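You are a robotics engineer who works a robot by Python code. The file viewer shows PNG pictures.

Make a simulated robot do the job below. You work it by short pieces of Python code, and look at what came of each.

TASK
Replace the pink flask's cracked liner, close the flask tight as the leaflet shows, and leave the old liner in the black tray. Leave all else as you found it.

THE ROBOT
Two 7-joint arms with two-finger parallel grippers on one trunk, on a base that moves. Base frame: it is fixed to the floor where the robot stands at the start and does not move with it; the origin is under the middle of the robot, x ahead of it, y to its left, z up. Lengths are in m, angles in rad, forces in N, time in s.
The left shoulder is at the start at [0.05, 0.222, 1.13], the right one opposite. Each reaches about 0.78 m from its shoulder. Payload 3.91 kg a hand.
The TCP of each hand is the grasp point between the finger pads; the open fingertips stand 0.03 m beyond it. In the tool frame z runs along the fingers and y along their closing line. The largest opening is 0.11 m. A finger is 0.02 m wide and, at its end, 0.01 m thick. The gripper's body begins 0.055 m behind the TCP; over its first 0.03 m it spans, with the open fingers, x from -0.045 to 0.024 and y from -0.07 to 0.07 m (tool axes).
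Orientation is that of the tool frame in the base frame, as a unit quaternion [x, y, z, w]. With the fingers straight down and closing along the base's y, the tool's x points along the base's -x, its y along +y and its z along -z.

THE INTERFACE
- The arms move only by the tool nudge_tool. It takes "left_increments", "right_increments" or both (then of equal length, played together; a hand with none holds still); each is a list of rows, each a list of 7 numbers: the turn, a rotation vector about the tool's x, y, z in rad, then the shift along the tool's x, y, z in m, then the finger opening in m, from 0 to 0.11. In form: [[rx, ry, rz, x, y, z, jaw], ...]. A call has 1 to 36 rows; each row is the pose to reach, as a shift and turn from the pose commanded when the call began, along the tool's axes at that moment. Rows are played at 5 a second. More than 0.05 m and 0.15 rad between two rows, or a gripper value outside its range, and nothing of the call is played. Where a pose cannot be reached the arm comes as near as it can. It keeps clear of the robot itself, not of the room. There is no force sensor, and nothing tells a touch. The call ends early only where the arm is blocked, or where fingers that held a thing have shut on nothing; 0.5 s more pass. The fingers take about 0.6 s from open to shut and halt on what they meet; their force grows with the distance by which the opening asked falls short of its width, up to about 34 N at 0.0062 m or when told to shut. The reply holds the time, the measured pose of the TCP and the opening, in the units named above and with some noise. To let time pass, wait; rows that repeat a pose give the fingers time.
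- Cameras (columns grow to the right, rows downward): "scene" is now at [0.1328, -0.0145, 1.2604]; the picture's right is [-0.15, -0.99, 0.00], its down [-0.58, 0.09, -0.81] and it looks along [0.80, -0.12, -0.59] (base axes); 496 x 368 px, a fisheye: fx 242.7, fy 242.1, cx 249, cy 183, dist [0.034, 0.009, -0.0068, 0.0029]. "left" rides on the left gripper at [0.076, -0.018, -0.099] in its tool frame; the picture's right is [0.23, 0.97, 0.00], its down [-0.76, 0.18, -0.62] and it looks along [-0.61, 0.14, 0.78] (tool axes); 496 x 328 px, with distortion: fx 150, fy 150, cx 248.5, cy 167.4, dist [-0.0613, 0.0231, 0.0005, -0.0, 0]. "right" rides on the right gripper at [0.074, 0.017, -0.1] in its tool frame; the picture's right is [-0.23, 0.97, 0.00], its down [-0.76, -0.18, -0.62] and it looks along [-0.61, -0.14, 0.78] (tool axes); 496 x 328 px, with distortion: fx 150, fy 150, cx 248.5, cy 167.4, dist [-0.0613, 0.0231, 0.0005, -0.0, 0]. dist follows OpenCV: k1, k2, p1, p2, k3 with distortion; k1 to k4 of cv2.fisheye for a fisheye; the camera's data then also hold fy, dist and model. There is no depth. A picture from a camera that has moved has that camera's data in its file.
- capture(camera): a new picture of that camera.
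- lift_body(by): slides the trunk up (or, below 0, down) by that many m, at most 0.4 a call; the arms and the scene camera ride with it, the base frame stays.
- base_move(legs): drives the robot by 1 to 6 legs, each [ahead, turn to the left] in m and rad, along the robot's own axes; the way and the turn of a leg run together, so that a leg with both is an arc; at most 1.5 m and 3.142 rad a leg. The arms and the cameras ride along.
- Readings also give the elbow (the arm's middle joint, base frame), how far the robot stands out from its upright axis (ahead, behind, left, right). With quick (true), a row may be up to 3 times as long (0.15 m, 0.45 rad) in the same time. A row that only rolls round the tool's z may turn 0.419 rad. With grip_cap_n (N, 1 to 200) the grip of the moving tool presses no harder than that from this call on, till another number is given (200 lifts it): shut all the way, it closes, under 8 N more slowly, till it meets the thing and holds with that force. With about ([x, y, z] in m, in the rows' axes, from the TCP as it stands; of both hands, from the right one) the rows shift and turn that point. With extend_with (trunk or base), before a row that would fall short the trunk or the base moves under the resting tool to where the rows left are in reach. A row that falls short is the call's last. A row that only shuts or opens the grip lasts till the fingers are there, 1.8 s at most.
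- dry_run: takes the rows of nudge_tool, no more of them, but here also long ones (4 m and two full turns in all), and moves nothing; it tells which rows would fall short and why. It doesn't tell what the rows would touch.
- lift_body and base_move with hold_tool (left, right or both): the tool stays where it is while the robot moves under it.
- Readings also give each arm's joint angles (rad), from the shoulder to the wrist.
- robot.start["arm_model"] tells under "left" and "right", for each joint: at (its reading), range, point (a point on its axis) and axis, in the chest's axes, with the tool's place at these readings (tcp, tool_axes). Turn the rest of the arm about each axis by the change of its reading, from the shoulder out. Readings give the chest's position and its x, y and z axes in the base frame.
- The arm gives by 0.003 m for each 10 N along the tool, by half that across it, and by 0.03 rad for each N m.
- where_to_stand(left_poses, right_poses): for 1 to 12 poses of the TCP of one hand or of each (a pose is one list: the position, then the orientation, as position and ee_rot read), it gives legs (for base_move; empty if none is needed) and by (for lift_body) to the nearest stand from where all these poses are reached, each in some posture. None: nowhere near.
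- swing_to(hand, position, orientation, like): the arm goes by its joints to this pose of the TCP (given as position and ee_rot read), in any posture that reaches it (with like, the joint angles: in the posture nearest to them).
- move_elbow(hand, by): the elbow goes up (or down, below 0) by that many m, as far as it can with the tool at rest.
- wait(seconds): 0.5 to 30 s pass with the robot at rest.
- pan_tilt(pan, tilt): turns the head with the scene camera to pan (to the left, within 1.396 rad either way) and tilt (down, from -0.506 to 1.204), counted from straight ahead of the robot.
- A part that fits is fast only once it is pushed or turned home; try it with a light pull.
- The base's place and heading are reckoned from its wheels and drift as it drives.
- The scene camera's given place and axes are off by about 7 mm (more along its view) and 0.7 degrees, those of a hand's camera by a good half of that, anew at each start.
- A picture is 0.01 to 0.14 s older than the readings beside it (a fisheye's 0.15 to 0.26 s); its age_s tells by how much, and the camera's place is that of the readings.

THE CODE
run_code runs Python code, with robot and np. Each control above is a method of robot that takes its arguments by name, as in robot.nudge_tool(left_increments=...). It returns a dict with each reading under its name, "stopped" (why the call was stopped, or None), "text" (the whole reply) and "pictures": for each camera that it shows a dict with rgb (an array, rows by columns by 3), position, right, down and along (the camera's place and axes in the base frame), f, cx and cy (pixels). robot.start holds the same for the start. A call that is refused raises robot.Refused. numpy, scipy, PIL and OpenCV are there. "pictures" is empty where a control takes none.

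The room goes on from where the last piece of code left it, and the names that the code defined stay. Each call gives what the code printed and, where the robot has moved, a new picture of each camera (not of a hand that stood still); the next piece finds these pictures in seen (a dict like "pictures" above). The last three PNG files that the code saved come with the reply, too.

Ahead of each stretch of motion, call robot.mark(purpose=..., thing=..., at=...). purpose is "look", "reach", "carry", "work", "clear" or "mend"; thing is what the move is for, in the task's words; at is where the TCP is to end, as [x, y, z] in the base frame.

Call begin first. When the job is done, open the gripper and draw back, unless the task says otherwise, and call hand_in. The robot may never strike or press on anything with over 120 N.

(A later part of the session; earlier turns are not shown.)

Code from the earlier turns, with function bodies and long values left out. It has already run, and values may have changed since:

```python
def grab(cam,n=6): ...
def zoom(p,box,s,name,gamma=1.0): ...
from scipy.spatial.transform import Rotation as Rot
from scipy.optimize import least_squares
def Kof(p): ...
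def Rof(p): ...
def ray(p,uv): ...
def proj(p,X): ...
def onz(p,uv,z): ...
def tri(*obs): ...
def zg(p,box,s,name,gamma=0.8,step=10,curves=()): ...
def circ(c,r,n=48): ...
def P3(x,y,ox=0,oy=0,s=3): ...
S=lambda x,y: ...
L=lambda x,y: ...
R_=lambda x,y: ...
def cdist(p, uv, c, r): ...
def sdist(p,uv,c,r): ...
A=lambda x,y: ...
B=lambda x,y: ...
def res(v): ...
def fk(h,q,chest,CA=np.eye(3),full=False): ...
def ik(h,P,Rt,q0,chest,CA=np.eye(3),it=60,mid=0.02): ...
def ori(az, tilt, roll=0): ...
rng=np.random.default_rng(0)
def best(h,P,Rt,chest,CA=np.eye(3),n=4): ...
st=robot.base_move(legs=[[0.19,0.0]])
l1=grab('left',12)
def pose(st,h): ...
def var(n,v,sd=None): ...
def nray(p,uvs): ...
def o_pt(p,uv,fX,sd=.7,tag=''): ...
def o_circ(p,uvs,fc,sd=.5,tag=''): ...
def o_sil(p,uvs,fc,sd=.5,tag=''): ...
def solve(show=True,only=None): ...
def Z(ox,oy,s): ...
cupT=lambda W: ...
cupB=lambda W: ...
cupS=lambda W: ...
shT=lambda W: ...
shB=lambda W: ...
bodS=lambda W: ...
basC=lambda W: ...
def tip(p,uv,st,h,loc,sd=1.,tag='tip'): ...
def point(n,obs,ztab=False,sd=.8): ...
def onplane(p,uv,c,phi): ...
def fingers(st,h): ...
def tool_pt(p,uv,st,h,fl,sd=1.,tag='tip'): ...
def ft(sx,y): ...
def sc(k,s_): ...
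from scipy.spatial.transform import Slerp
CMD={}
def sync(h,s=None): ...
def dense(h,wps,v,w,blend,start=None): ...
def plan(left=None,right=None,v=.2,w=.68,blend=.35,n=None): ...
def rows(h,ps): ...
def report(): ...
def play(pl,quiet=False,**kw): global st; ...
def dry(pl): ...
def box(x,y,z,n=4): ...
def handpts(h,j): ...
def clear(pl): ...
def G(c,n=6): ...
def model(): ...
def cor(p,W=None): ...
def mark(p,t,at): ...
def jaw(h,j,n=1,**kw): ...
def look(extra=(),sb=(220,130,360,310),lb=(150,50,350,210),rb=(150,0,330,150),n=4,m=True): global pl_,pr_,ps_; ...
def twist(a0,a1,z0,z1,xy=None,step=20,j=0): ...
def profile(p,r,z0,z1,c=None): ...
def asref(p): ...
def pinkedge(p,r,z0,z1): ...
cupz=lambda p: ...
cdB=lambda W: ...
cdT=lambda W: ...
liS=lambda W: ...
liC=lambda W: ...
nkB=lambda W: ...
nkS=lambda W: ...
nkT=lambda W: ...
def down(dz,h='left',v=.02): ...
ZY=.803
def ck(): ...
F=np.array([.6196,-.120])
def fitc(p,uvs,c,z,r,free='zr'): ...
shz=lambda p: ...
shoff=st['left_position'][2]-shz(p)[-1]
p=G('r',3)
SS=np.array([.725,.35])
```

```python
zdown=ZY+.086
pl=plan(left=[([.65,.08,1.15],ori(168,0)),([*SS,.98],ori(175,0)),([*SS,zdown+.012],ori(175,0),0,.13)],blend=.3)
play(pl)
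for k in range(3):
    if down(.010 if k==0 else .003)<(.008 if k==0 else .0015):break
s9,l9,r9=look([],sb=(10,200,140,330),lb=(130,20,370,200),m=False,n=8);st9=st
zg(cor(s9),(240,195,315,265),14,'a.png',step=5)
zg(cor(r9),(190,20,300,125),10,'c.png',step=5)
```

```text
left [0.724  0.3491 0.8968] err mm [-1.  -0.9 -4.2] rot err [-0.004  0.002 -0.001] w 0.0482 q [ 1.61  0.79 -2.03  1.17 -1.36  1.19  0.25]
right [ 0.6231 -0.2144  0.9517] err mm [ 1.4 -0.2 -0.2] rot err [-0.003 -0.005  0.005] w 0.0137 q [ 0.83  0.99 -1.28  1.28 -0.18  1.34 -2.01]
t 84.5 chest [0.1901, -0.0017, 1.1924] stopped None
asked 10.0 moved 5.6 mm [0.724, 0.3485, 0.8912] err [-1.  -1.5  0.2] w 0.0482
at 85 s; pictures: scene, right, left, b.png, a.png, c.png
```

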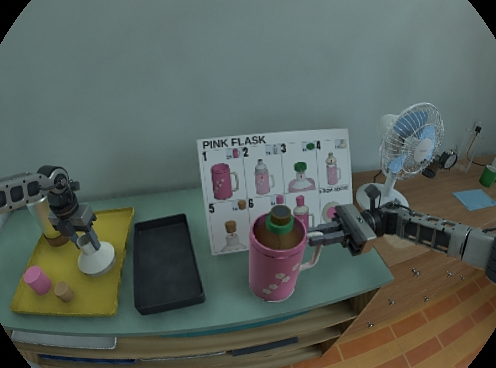

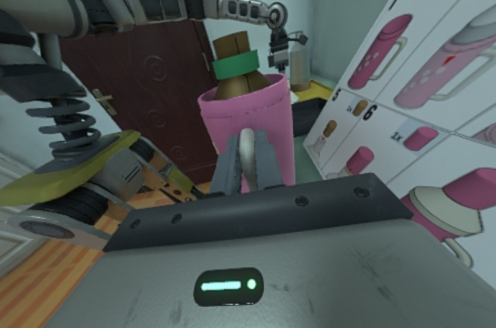

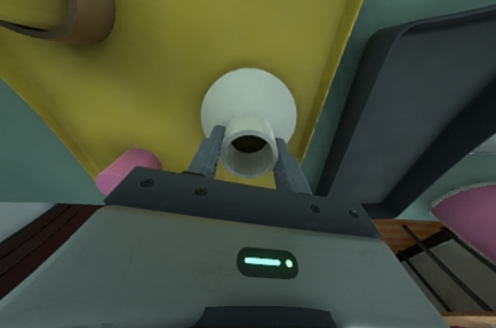

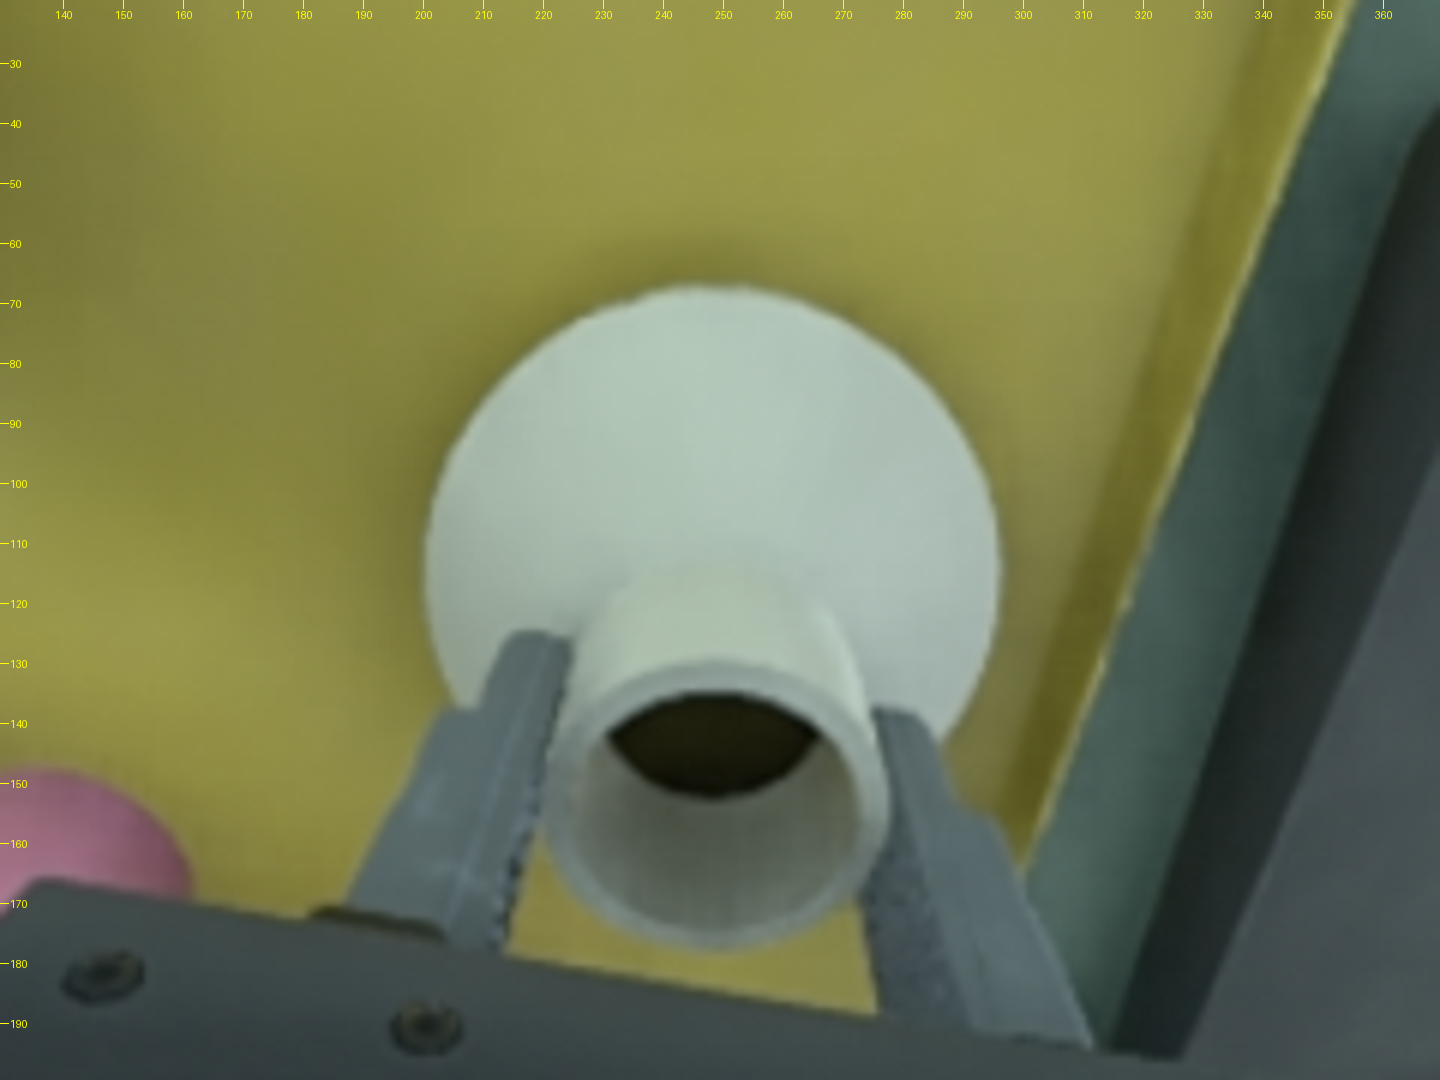

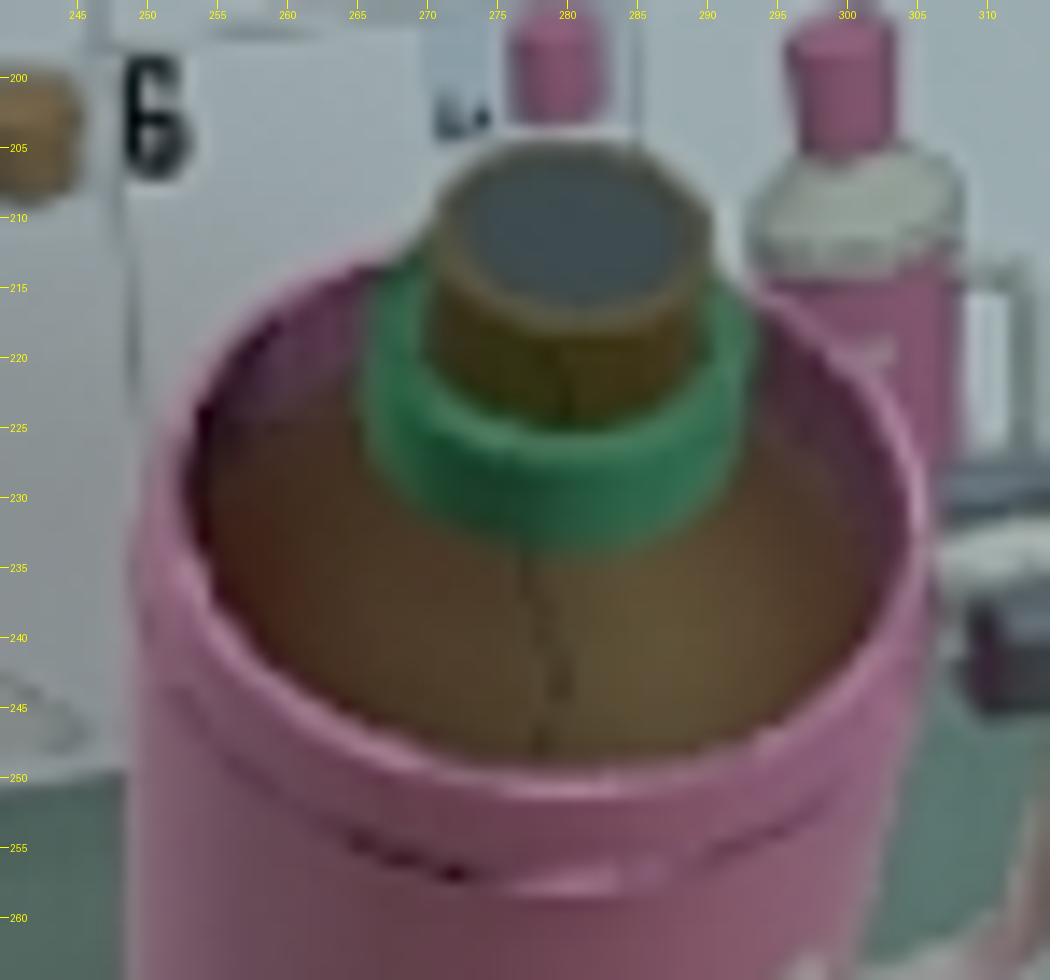

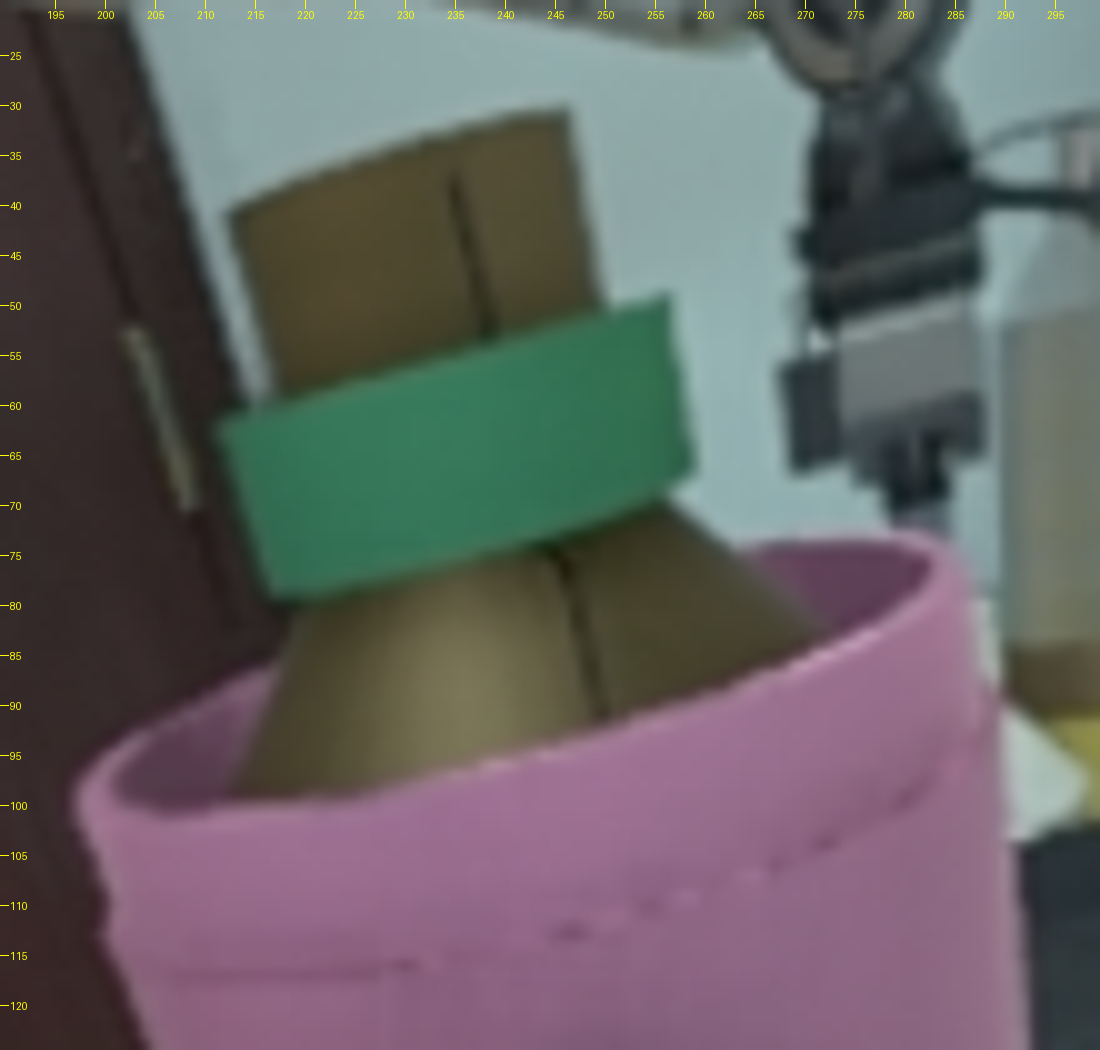

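```python
down(.0025)
shAt=pose(st,'left')
z=Z(190,20,10);rr9=asref(r9)
print('old top',fitc(rr9,z((228,213),(390,142),(569,106)),F,1.035,.018,'xzr'))
print('ring top',fitc(rr9,z((214,424),(450,352),(670,292)),F,1.02,.024,'xzr'))
print('ring bot',fitc(rr9,z((268,595),(480,558),(698,472)),F,1.003,.024,'xzr'))
print('rim out',fitc(rr9,z((76,800),(972,570),(860,530)),F,.99,.054,'xyzr'[0]+'zr'))
print('rim in',fitc(rr9,z((110,785),(935,562),(500,750),(840,540)),F,.99,.05,'xzr'))
z=Z(240,195,14)
print('s old top',fitc(s9,z((433,235),(713,232),(572,139),(572,328)),F,1.035,.018,'yzr'))
print('s rim in',fitc(s9,z((182,480),(910,520),(560,768),(300,295)),F,.99,.05,'yzr'))
print('s ring in',fitc(s9,z((560,434),(418,350),(706,350)),F,1.02,.019,'yzr'))
mark('clear',"flask's shoulder",[*SS,.96])
jaw('left',.07,quiet=True);lsh2=G('l',4);stsh=st
zg(cor(l9),(300,0,496,240),6,'b.png')
```

```text
asked 2.5 moved 0.2 mm [0.724, 0.3483, 0.891] err [-1.  -1.7  2.5] w 0.0482
old top ({'x': np.float64(0.6199), 'z': np.float64(1.0363), 'r': np.float64(0.0173)}, array([-0., -0., -0.]))
ring top ({'x': np.float64(0.6155), 'z': np.float64(1.0201), 'r': np.float64(0.0282)}, array([ 0.,  0., -0.]))
ring bot ({'x': np.float64(0.6193), 'z': np.float64(1.0041), 'r': np.float64(0.0242)}, array([-0.,  0., -0.]))
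rim out ({'x': np.float64(0.6192), 'z': np.float64(0.9908), 'r': np.float64(0.0517)}, array([0., 0., 0.]))
rim in ({'x': np.float64(0.6193), 'z': np.float64(0.9914), 'r': np.float64(0.0475)}, array([ 0.1,  0.2, -0.5, -0.6]))
s old top ({'y': np.float64(-0.1213), 'z': np.float64(1.0351), 'r': np.float64(0.0175)}, array([ 0.,  0., -0., -0.]))
s rim in ({'y': np.float64(-0.1218), 'z': np.float64(0.9892), 'r': np.float64(0.0485)}, array([ 0. ,  0. , -0. , -0.1]))
s ring in ({'y': np.float64(-0.121), 'z': np.float64(1.0181), 'r': np.float64(0.0187)}, array([-0., -0., -0.]))
at 86 s; pictures: scene, right, left, b.png
```

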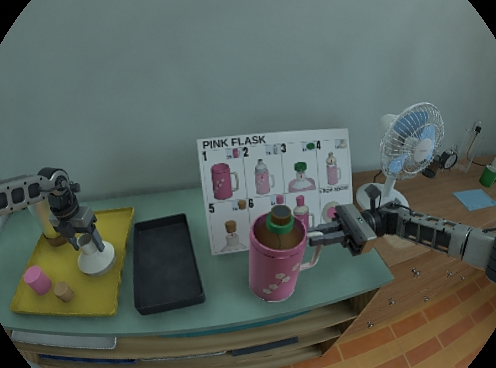

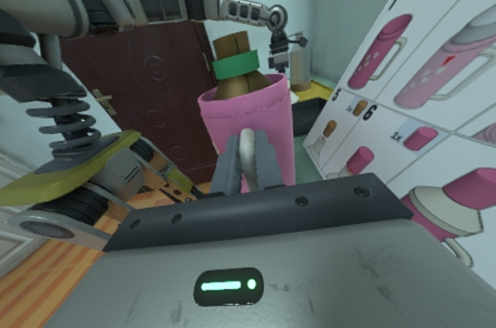

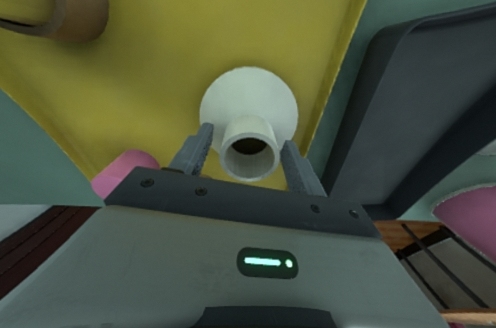

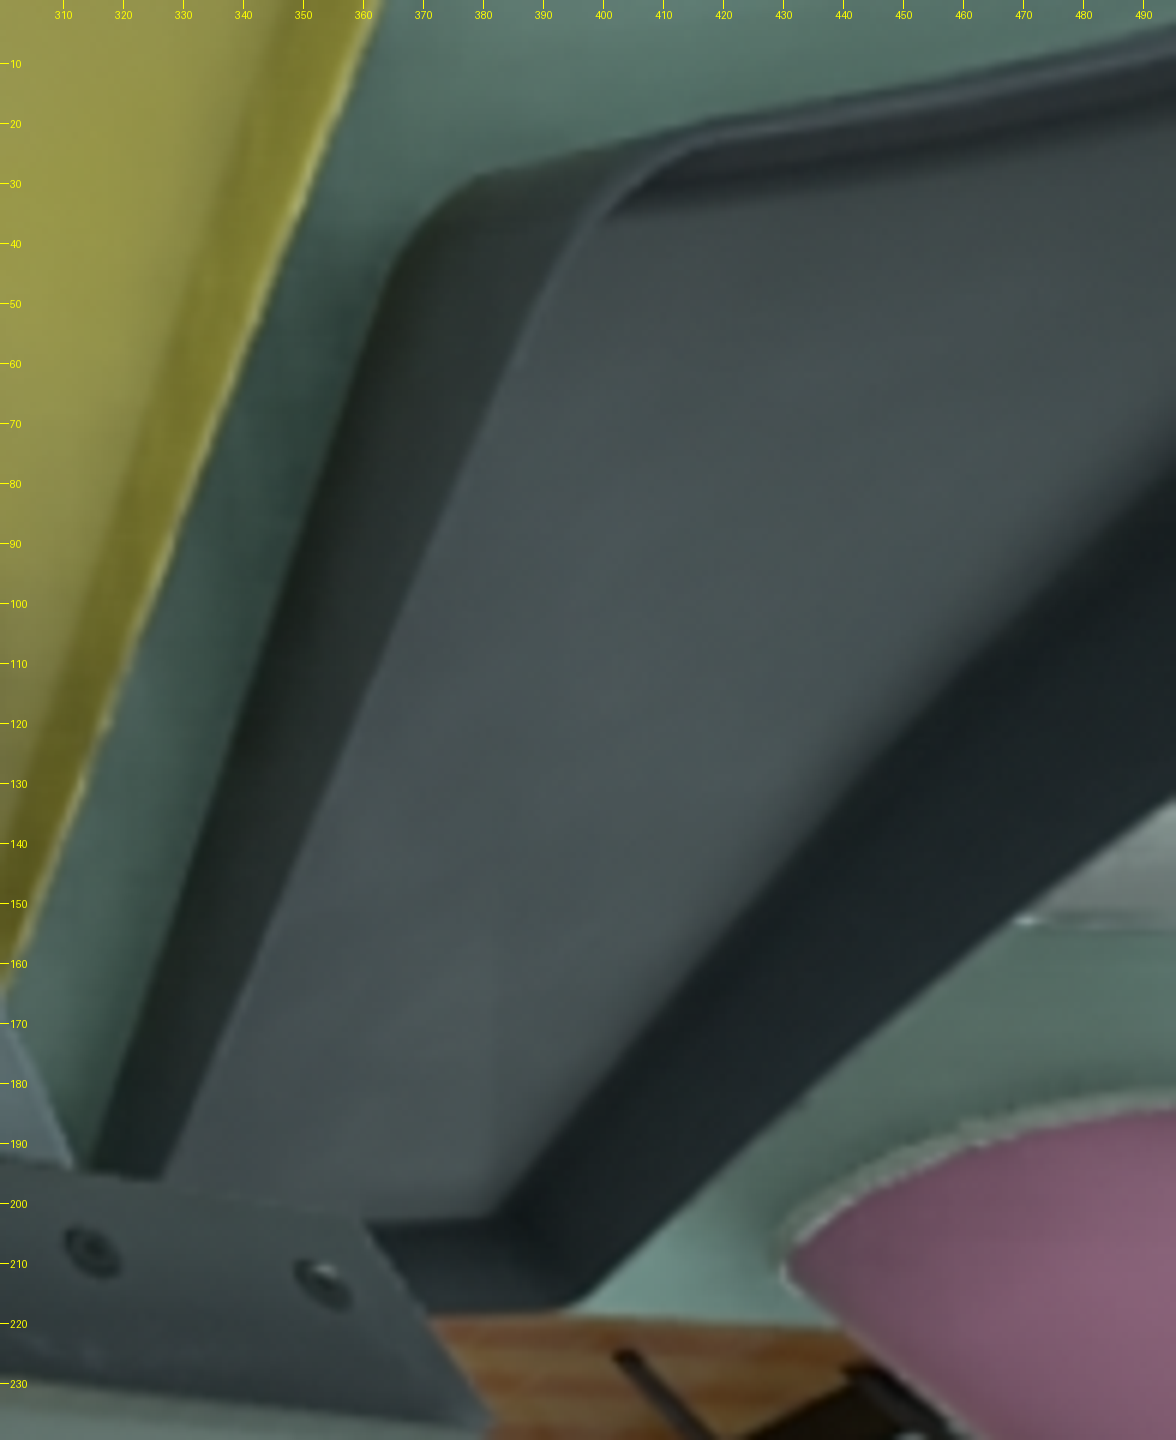

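```python
mark('reach',"green seal ring",[*F,1.036])
pl=plan(left=[([*SS,.985],ori(175,0),.07,.16),([.65,.06,1.11],ori(140,0),.07),([*F,1.115],ori(122,0),.068),([*F,1.075],ori(120,0),.068,.09)],blend=.3)
play(pl)
l10=G('l',5);st10=st
e=np.array(st['left_position'])-CMD['left'][0]
zg(cor(l10),(180,50,320,190),7,'a.png',curves=[circ((*F,1.0363),.0175),circ((*F,1.02),.024),circ((*F,.991),.048)])
```

```text
left [ 0.6201 -0.1209  1.078 ] err mm [ 0.5 -0.9  3. ] rot err [-0.004  0.     0.003] w 0.0674 q [ 1.87 -0.18 -1.73  1.13 -1.21  1.51  0.23]
right [ 0.623  -0.2144  0.9517] err mm [ 1.3 -0.2 -0.2] rot err [-0.003 -0.005  0.001] w 0.0137 q [ 0.83  0.99 -1.28  1.29 -0.18  1.34 -2.01]
t 90.8 chest [0.1897, -0.0013, 1.193] stopped None
at 91 s; pictures: scene, left, a.png
```

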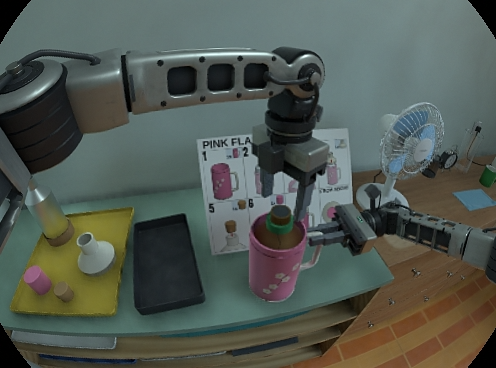

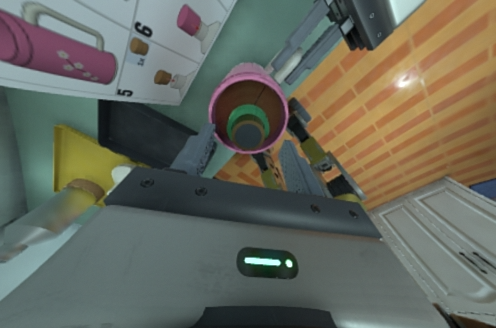

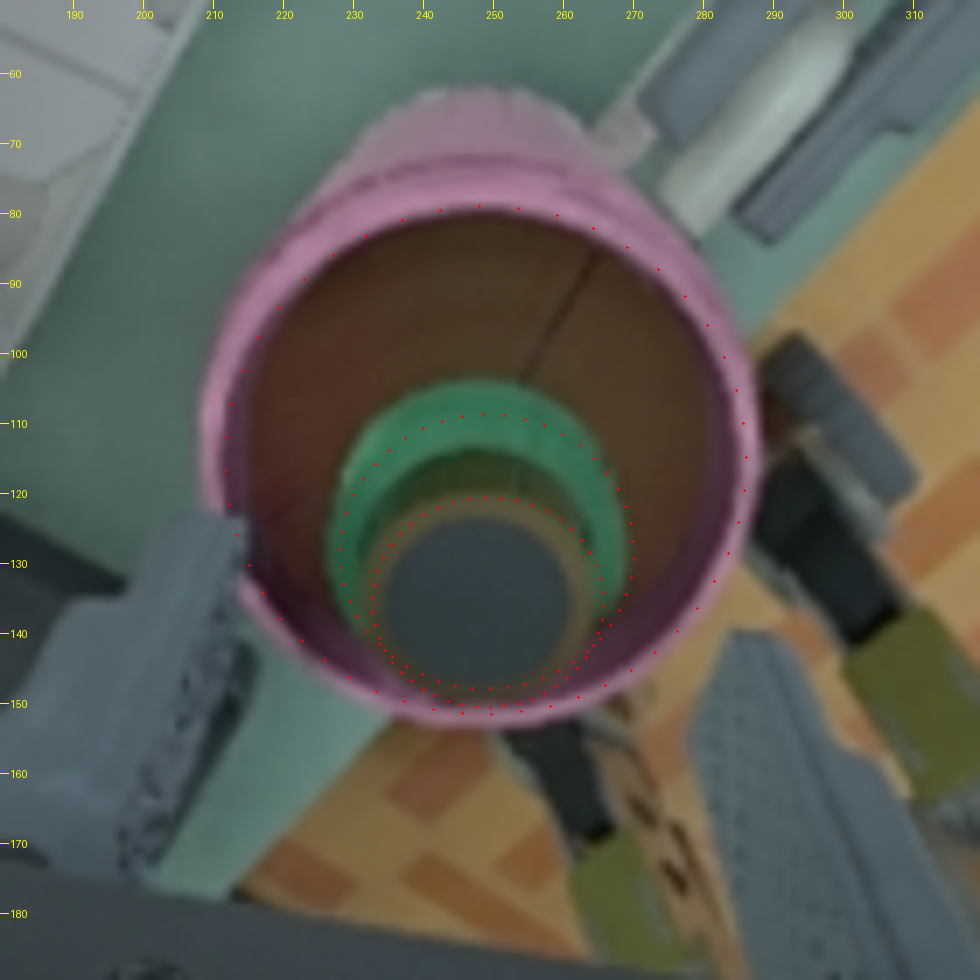

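```python
F=np.array([.6202,-.1202])
play(plan(left=[([*F,1.0335],ori(120,0),.064)],v=.06))
jaw('left',0,grip_cap_n=15);ringGrip=pose(st,'left');lrg0=G('l',4);rrg0=G('r',4)
mark('work',"green seal ring",[*F,1.047])
play({'left':twist(120,130,1.0335,1.047,step=3)})
look([],sb=(235,160,335,270),lb=(180,60,320,200),m=False);
```

```text
left [ 0.6188 -0.1215  1.0338] err mm [-1.4 -1.3  0.3] rot err [-0.003  0.002  0.003] w 0.0643 q [ 1.82 -0.18 -1.8   1.16 -1.24  1.43  0.24]
right [ 0.623  -0.2144  0.9517] err mm [ 1.3 -0.2 -0.2] rot err [-0.003 -0.005  0.001] w 0.0137 q [ 0.83  0.99 -1.28  1.29 -0.18  1.34 -2.01]
t 92.1 chest [0.1902, -0.0017, 1.1928] stopped None
left [ 0.6188 -0.1216  1.0339] err mm [-1.4 -1.4  0.4] rot err [-0.004  0.     0.003] w 0.0486 q [ 1.82 -0.18 -1.8   1.16 -1.24  1.43  0.25]
right [ 0.623  -0.2144  0.9517] err mm [ 1.3 -0.2 -0.2] rot err [-0.003 -0.005  0.001] w 0.0137 q [ 0.83  0.99 -1.28  1.29 -0.18  1.34 -2.01]
t 93.5 chest [0.1902, -0.0017, 1.1928] stopped None
left [ 0.6198 -0.1206  1.0491] err mm [-0.4 -0.4  2.1] rot err [-0.004 -0.    -0.003] w 0.0486 q [ 1.85 -0.18 -1.79  1.16 -1.21  1.44  0.4 ]
right [ 0.623  -0.2144  0.9517] err mm [ 1.3 -0.2 -0.2] rot err [-0.003 -0.005  0.001] w 0.0137 q [ 0.83  0.99 -1.28  1.29 -0.18  1.34 -2.01]
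t 94.8 chest [0.1902, -0.0017, 1.1928] stopped None
at 95 s; pictures: scene, right, left, a.png, b.png, c.png
```

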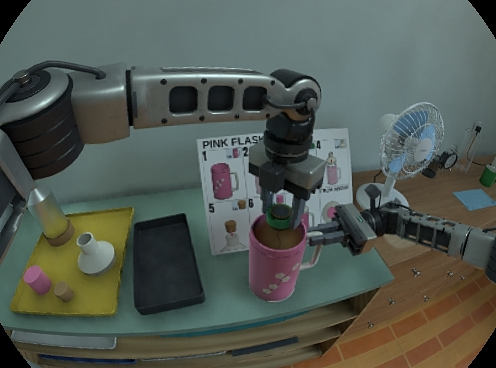

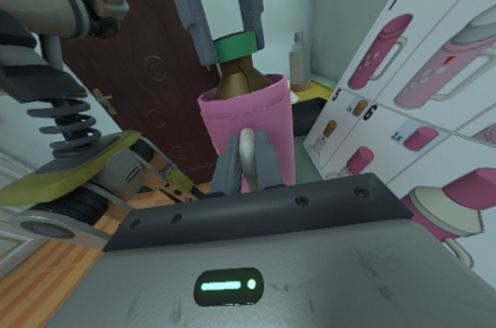

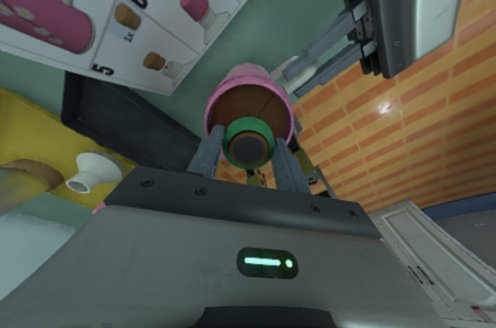

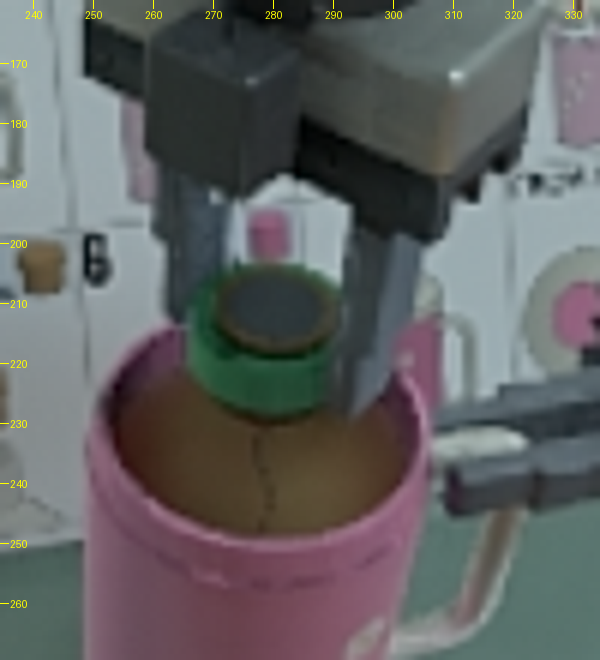

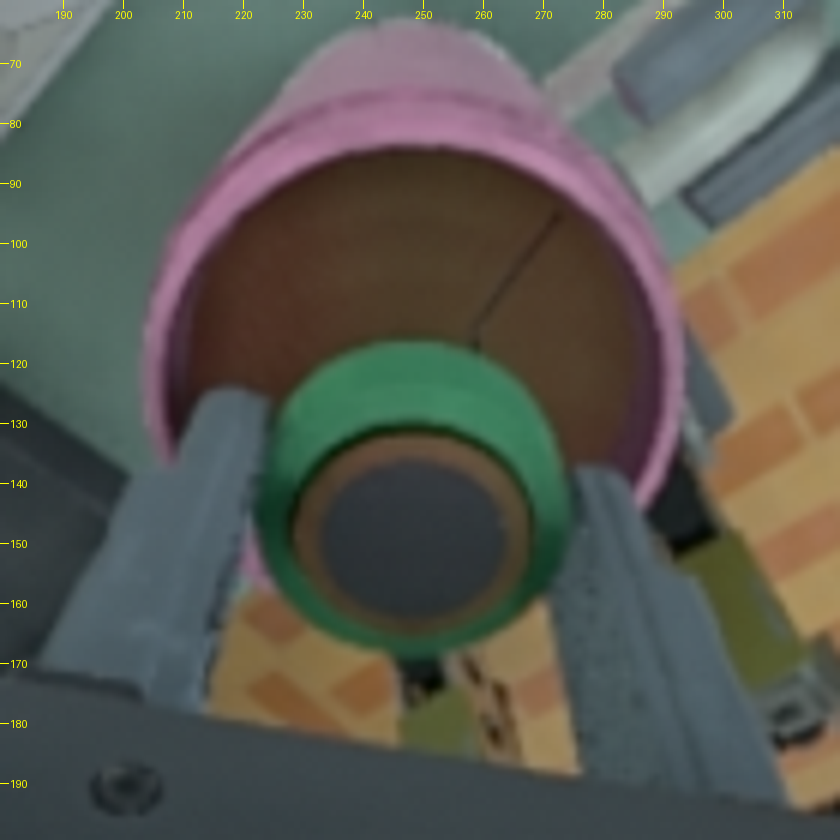

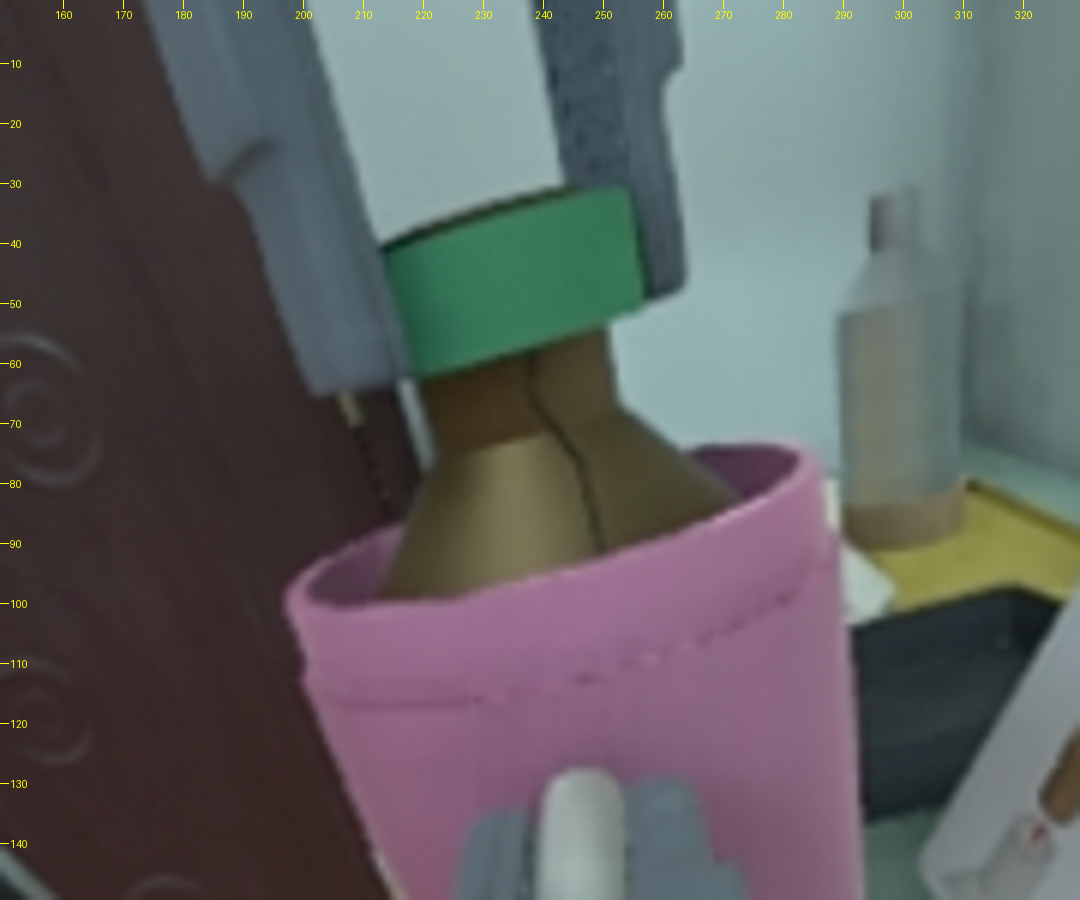

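```python
SR=np.array([.609,.313]);zdown=ZY+.031
mark('carry',"green seal ring",[*SR,zdown])
pl=plan(left=[([*F,1.10],ori(132,0),0,.07),([.615,.08,1.08],ori(140,0)),([*SR,.93],ori(150,0)),([*SR,zdown+.013],ori(150,0),0,.13)],blend=.25)
play(pl)
for k in range(3):
    if down(.012 if k==0 else .003)<(.0085 if k==0 else .0015):break
s11,l11,r11=look([],sb=(10,200,220,330),lb=(130,20,370,200),m=False,n=6);st11=st
zg(cor(l11),(0,0,496,328),3,'b.png',step=20)
```

```text
left [0.6073 0.3114 0.8466] err mm [-1.7 -1.6 -0.4] rot err [-0.004  0.001 -0.002] w 0.0486 q [ 1.61  1.   -2.16  1.74 -1.64  1.02  0.22]
right [ 0.623  -0.2145  0.9517] err mm [ 1.3 -0.3 -0.2] rot err [-0.002 -0.004  0.002] w 0.0137 q [ 0.83  0.99 -1.27  1.29 -0.18  1.34 -2.01]
t 99.4 chest [0.191, -0.0026, 1.1912] stopped None
asked 12.0 moved 12.1 mm [0.6084, 0.3115, 0.8345] err [-0.6 -1.5 -0.5] w 0.0486
asked 3.0 moved 0.0 mm [0.6083, 0.3115, 0.8345] err [-0.7 -1.5  2.5] w 0.0486
at 101 s; pictures: scene, right, left, a.png, c.png, b.png
```

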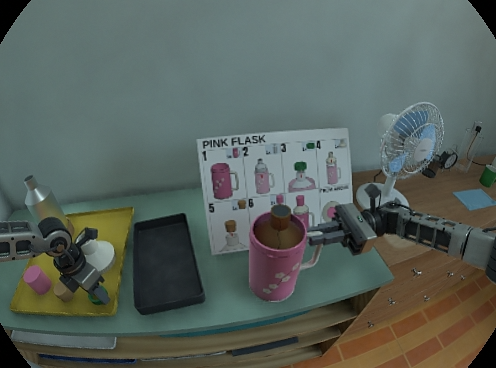

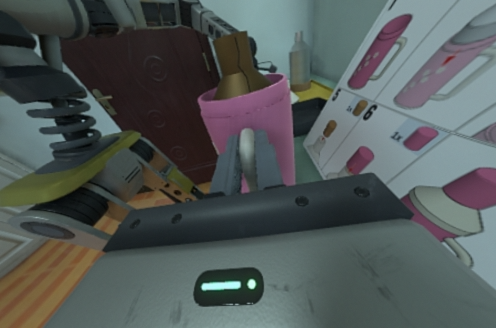

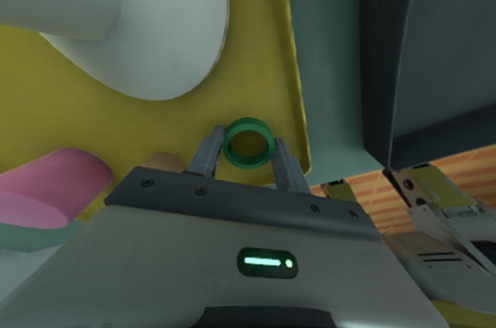

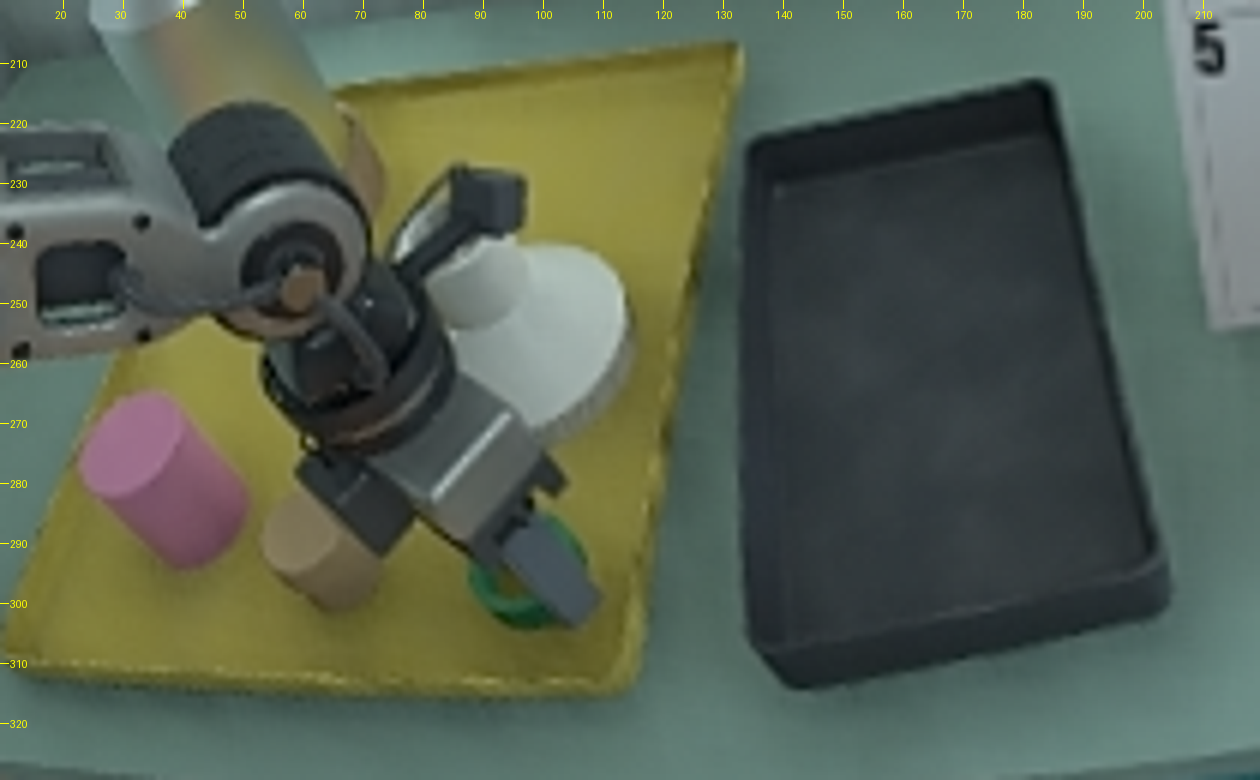

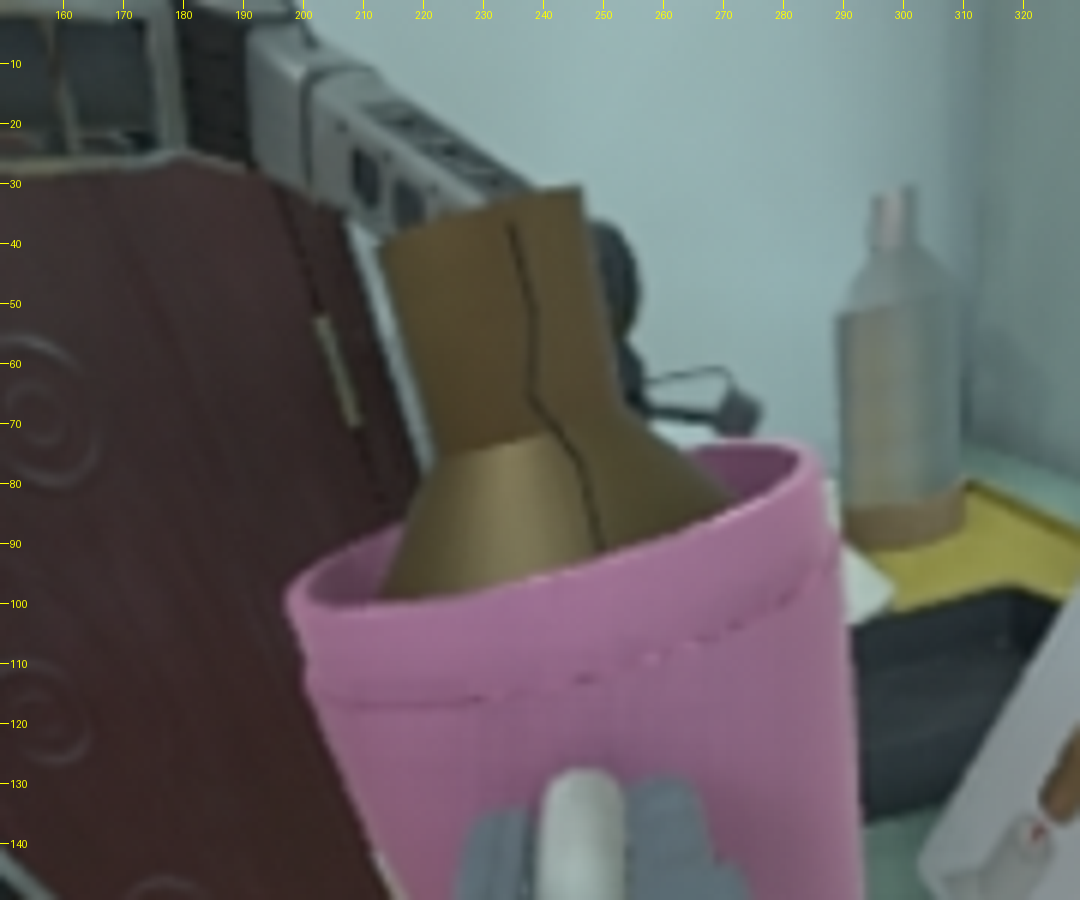

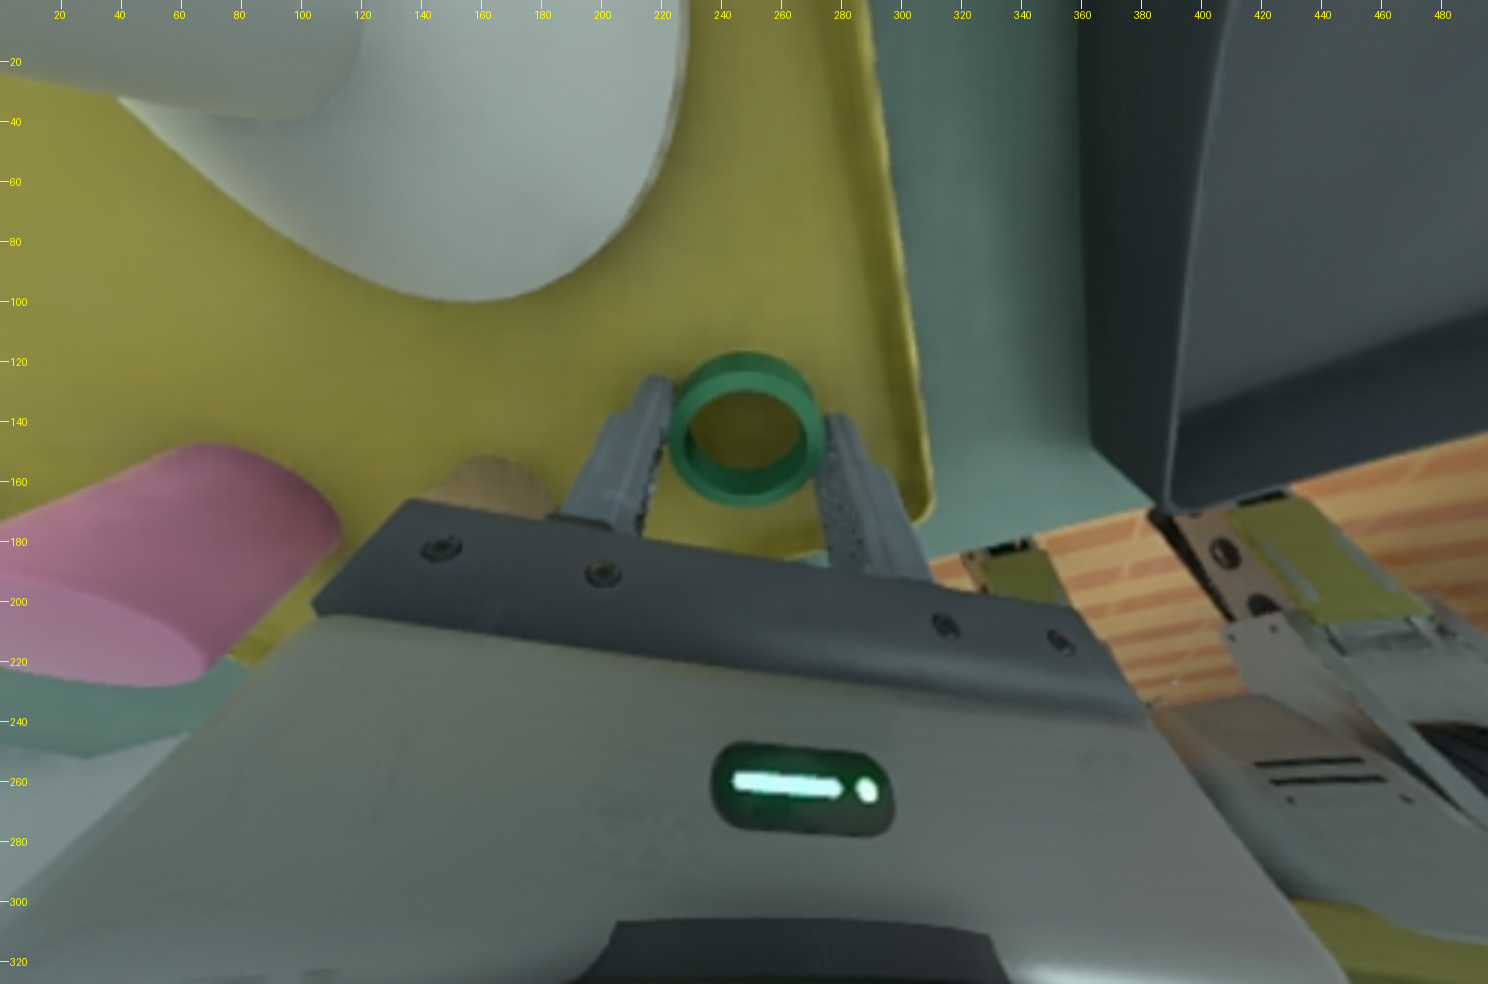

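```python
ringAt=pose(st,'left')
# black tray: lines seen in several pictures
def ldist(q,uv,A_,B_):
    n=np.cross(A_-q['position'],B_-q['position']);n/=np.linalg.norm(n);return ray(q,uv)@n*q['f']
zS=Z(10,200,6);z9=Z(300,0,6);z3=Z(0,0,3);zl=Z(210,40,6)
S11,L9,L11,L1=cor(s11),cor(l9),cor(l11),cor(l1)
E=[(S11,zS((800,123),(1000,83)),'far','rim'),(S11,zS((742,250),(740,520)),'left','rim'),(S11,zS((1078,200),(1140,460)),'right','rim'),(S11,zS((850,639),(1080,591)),'near','rim'),
(S11,zS((830,177),(1010,140)),'far','floor'),(S11,zS((850,680),(1120,623)),'near','foot'),
(L9,z9((1100,860),(700,1195)),'right','rim'),(L9,z9((1050,590),(600,1085)),'right','floor'),(L9,z9((450,510),(250,975)),'left','rim'),(L9,z9((300,510),(150,985)),'left','foot'),(L9,z9((850,94),(1100,43)),'far','rim'),(L9,z9((750,199),(1000,152)),'far','floor'),(L9,z9((430,1219)),'near','floor'),(L9,z9((480,1317)),'near','rim'),
(L11,z3((1078,150),(1088,400)),'left','foot'),(L11,z3((1205,150),(1176,400)),'left','rim'),(L11,z3((1250,388),(1450,320)),'near','floor'),(L11,z3((1350,470),(1450,443)),'near','rim'),
(L1,zl((100,300),(114,700)),'right','rim'),(L1,zl((528,300),(441,700)),'left','rim'),(L1,zl((250,787)),'far','rim'),(L1,zl((250,745)),'far','floor')]
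def tline(v,side,lev):
    x,y,a,hl,hw,zr,zf,t=v;u=np.array([np.cos(a),np.sin(a),0]);w=np.array([-np.sin(a),np.cos(a),0])
    zz=dict(rim=zr,floor=zf,foot=.801)[lev];k=t if lev=='floor' else 0;c=np.array([x,y,zz])
    p,d=dict(far=(u*(hl-k),w),near=(-u*(hl-k),w),left=(w*(hw-k),u),right=(-w*(hw-k),u))[side];return c+p-d*.1,c+p+d*.1
f=least_squares(lambda v:[ldist(q,uv,*tline(v,s_,l_)) for q,uvs,s_,l_ in E for uv in uvs],[.71,.14,.17,.135,.078,.84,.812,.004],x_scale=.01,loss='soft_l1')
BT=f.x;print(BT,np.round(f.fun,1))
GAM=30;chest=np.array(st['chest position']);q=np.array(st['left_joint angles'])
for az in (45,60):
    q=np.array(st['left_joint angles']);q[6]=2
    for zz in (1.024,1.13,1.23):
        Rg=ori(az,-GAM,180);q,e,m=ik('left',np.r_[F,zz]-Rg[:,2]*.016,Rg,q,chest);print(az,zz,np.round(q,2),round(e,4),round(m,2))
for P,t in [((.69,.135,1.02),0),((.62,.125,.95),30),((.60,.12,.87),60)]:
    q,e,m=ik('left',np.array(P),ori(10,t,180),q,chest);print(t,np.round(q,2),round(e,4),round(m,2),fk('left',q,chest,full=True)[2][[3,5]].round(3).tolist())
```

```text
[0.7092 0.1417 0.1854 0.1397 0.0795 0.8378 0.8028 0.0068] [ 0.4  0.1  0.4 -0.2 -0.2  0.  -0.5 -0.8  0.8  0.6  0.5  0.2 -0.1 -0.1 -0.1  0.   0.3 -0.2 -0.8  0.1 -0.2 -0.3 -0.1  0.2 -0.3 -0.1 -0.3 -0.3  0.
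  0.2  0.6  0.4 -0.3 -0.1  0.   0.3  0.8  0.5 -1.   0.4]
45 1.024 [ 1.64 -0.02 -1.65  1.05 -0.96  1.4   1.8 ] 0.0 0.38
45 1.13 [ 1.82 -0.05 -1.57  0.95 -0.85  1.58  1.84] 0.0 0.35
45 1.23 [ 2.   -0.18 -1.52  0.63 -0.75  1.81  1.8 ] 0.0001 0.2
60 1.024 [ 1.65  0.08 -1.65  1.24 -1.03  1.23  2.12] 0.0 0.48
60 1.13 [ 1.83  0.05 -1.56  1.15 -0.91  1.4   2.15] 0.0 0.45
60 1.23 [ 2.   -0.04 -1.5   0.9  -0.8   1.61  2.13] 0.0 0.36
0 [ 1.75  0.53 -1.77  1.49 -1.41  1.48  1.11] 0.0 0.53 [[0.503, 0.354, 1.234], [0.69, 0.135, 1.21]]
30 [ 1.7   0.61 -2.    2.14 -2.21  1.33  1.86] 0.0 0.38 [[0.493, 0.377, 1.216], [0.527, 0.109, 1.115]]
60 [ 1.53  0.24 -2.46  2.1  -2.84  1.67  2.53] 0.019 0.02 [[0.531, 0.28, 1.163], [0.438, 0.091, 0.965]]
at 101 s; pictures: none, as the robot has not moved
```

```python
ta=BT[2];tu=np.array([np.cos(ta),np.sin(ta),0]);tc=np.r_[BT[:2],0];TA=np.degrees(ta)
for GAM in (30,40,45):
    Rg=ori(60,-GAM,180);g=lambda P,Rm:(np.array(P)-Rm[:,2]*.016,Rm,.06)
    seq=[(CMD['left'][0]+[0,0,.12],CMD['left'][1],.06),g([*F,1.08],Rg),g([*F,1.024],Rg),g([*F,1.23],Rg),g([.68,.1,1.15],ori(25,-25,180)),g([.69,.135,1.02],ori(TA,30-GAM,180)),g([.63,.125,.95],ori(TA,60-GAM,180)),g(tc-tu*.095+[0,0,.851],ori(TA,90-GAM,180))]
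    print(GAM);dry({'left':seq})
    out=[]
    for k in range(12):
        q,e,m=ik('left',seq[-1][0],seq[-1][1],np.array([1.3,.6,-1.8,2.1,-2.5,1.4,2])+rng.normal(0,.3,7),chest,it=150)
        if e<1e-3: out.append((m,q))
    if out: print(max(out,key=lambda t:t[0]))
```

```text
30
every row is in reach
40
every row is in reach
(np.float64(0.032382535163567816), array([ 1.4821,  0.3968, -2.3016,  2.094 , -2.83  ,  1.5211,  2.3274]))
45
every row is in reach
(np.float64(0.12453824389870283), array([ 1.5132,  0.4276, -2.2714,  2.0969, -2.7378,  1.4391,  2.2736]))
at 101 s; pictures: scene
```

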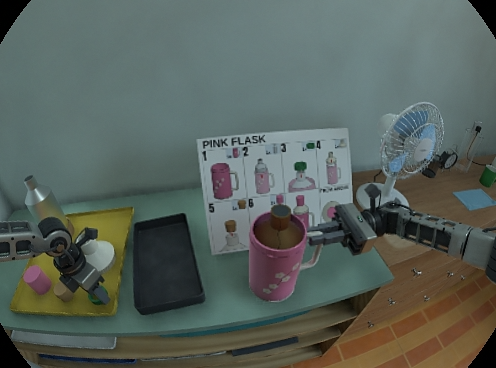

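```python
GAM=45;Rg=ori(65,-GAM,180);GO=.016
mark('clear',"green seal ring",[*SR,.93])
jaw('left',.066,quiet=True);lrg2=G('l',4);strg=st
Pg=np.r_[F,1.025]-Rg[:,2]*GO
mark('reach',"cracked liner",Pg)
sl=Slerp([0,1],Rot.from_matrix([CMD['left'][1],Rg]))
pl=plan(left=[([*SR,.94],None,.066,.16),([.615,.10,1.09],sl(.55).as_matrix(),.064),(Pg+[0,0,.06],Rg,.062),(Pg+[0,0,.002],Rg,.06,.08)],blend=.3)
print(len(pl['left']));play(pl)
s12,l12,r12=look([],sb=(205,140,335,270),lb=(180,90,320,200),m=False);st12=st
```

```text
22
left [ 0.6245 -0.1095  1.0373] err mm [-0.5  0.4 -1. ] rot err [-0.01   0.002 -0.   ] w 0.0595 q [ 1.73  0.17 -1.89  1.31 -0.56  0.95  1.87]
right [ 0.623  -0.2145  0.9517] err mm [ 1.3 -0.3 -0.2] rot err [-0.002 -0.004  0.002] w 0.0137 q [ 0.83  0.99 -1.28  1.28 -0.18  1.34 -2.01]
t 106.4 chest [0.1901, -0.0008, 1.1936] stopped None
at 106 s; pictures: scene, right, left, a.png, b.png, c.png
```

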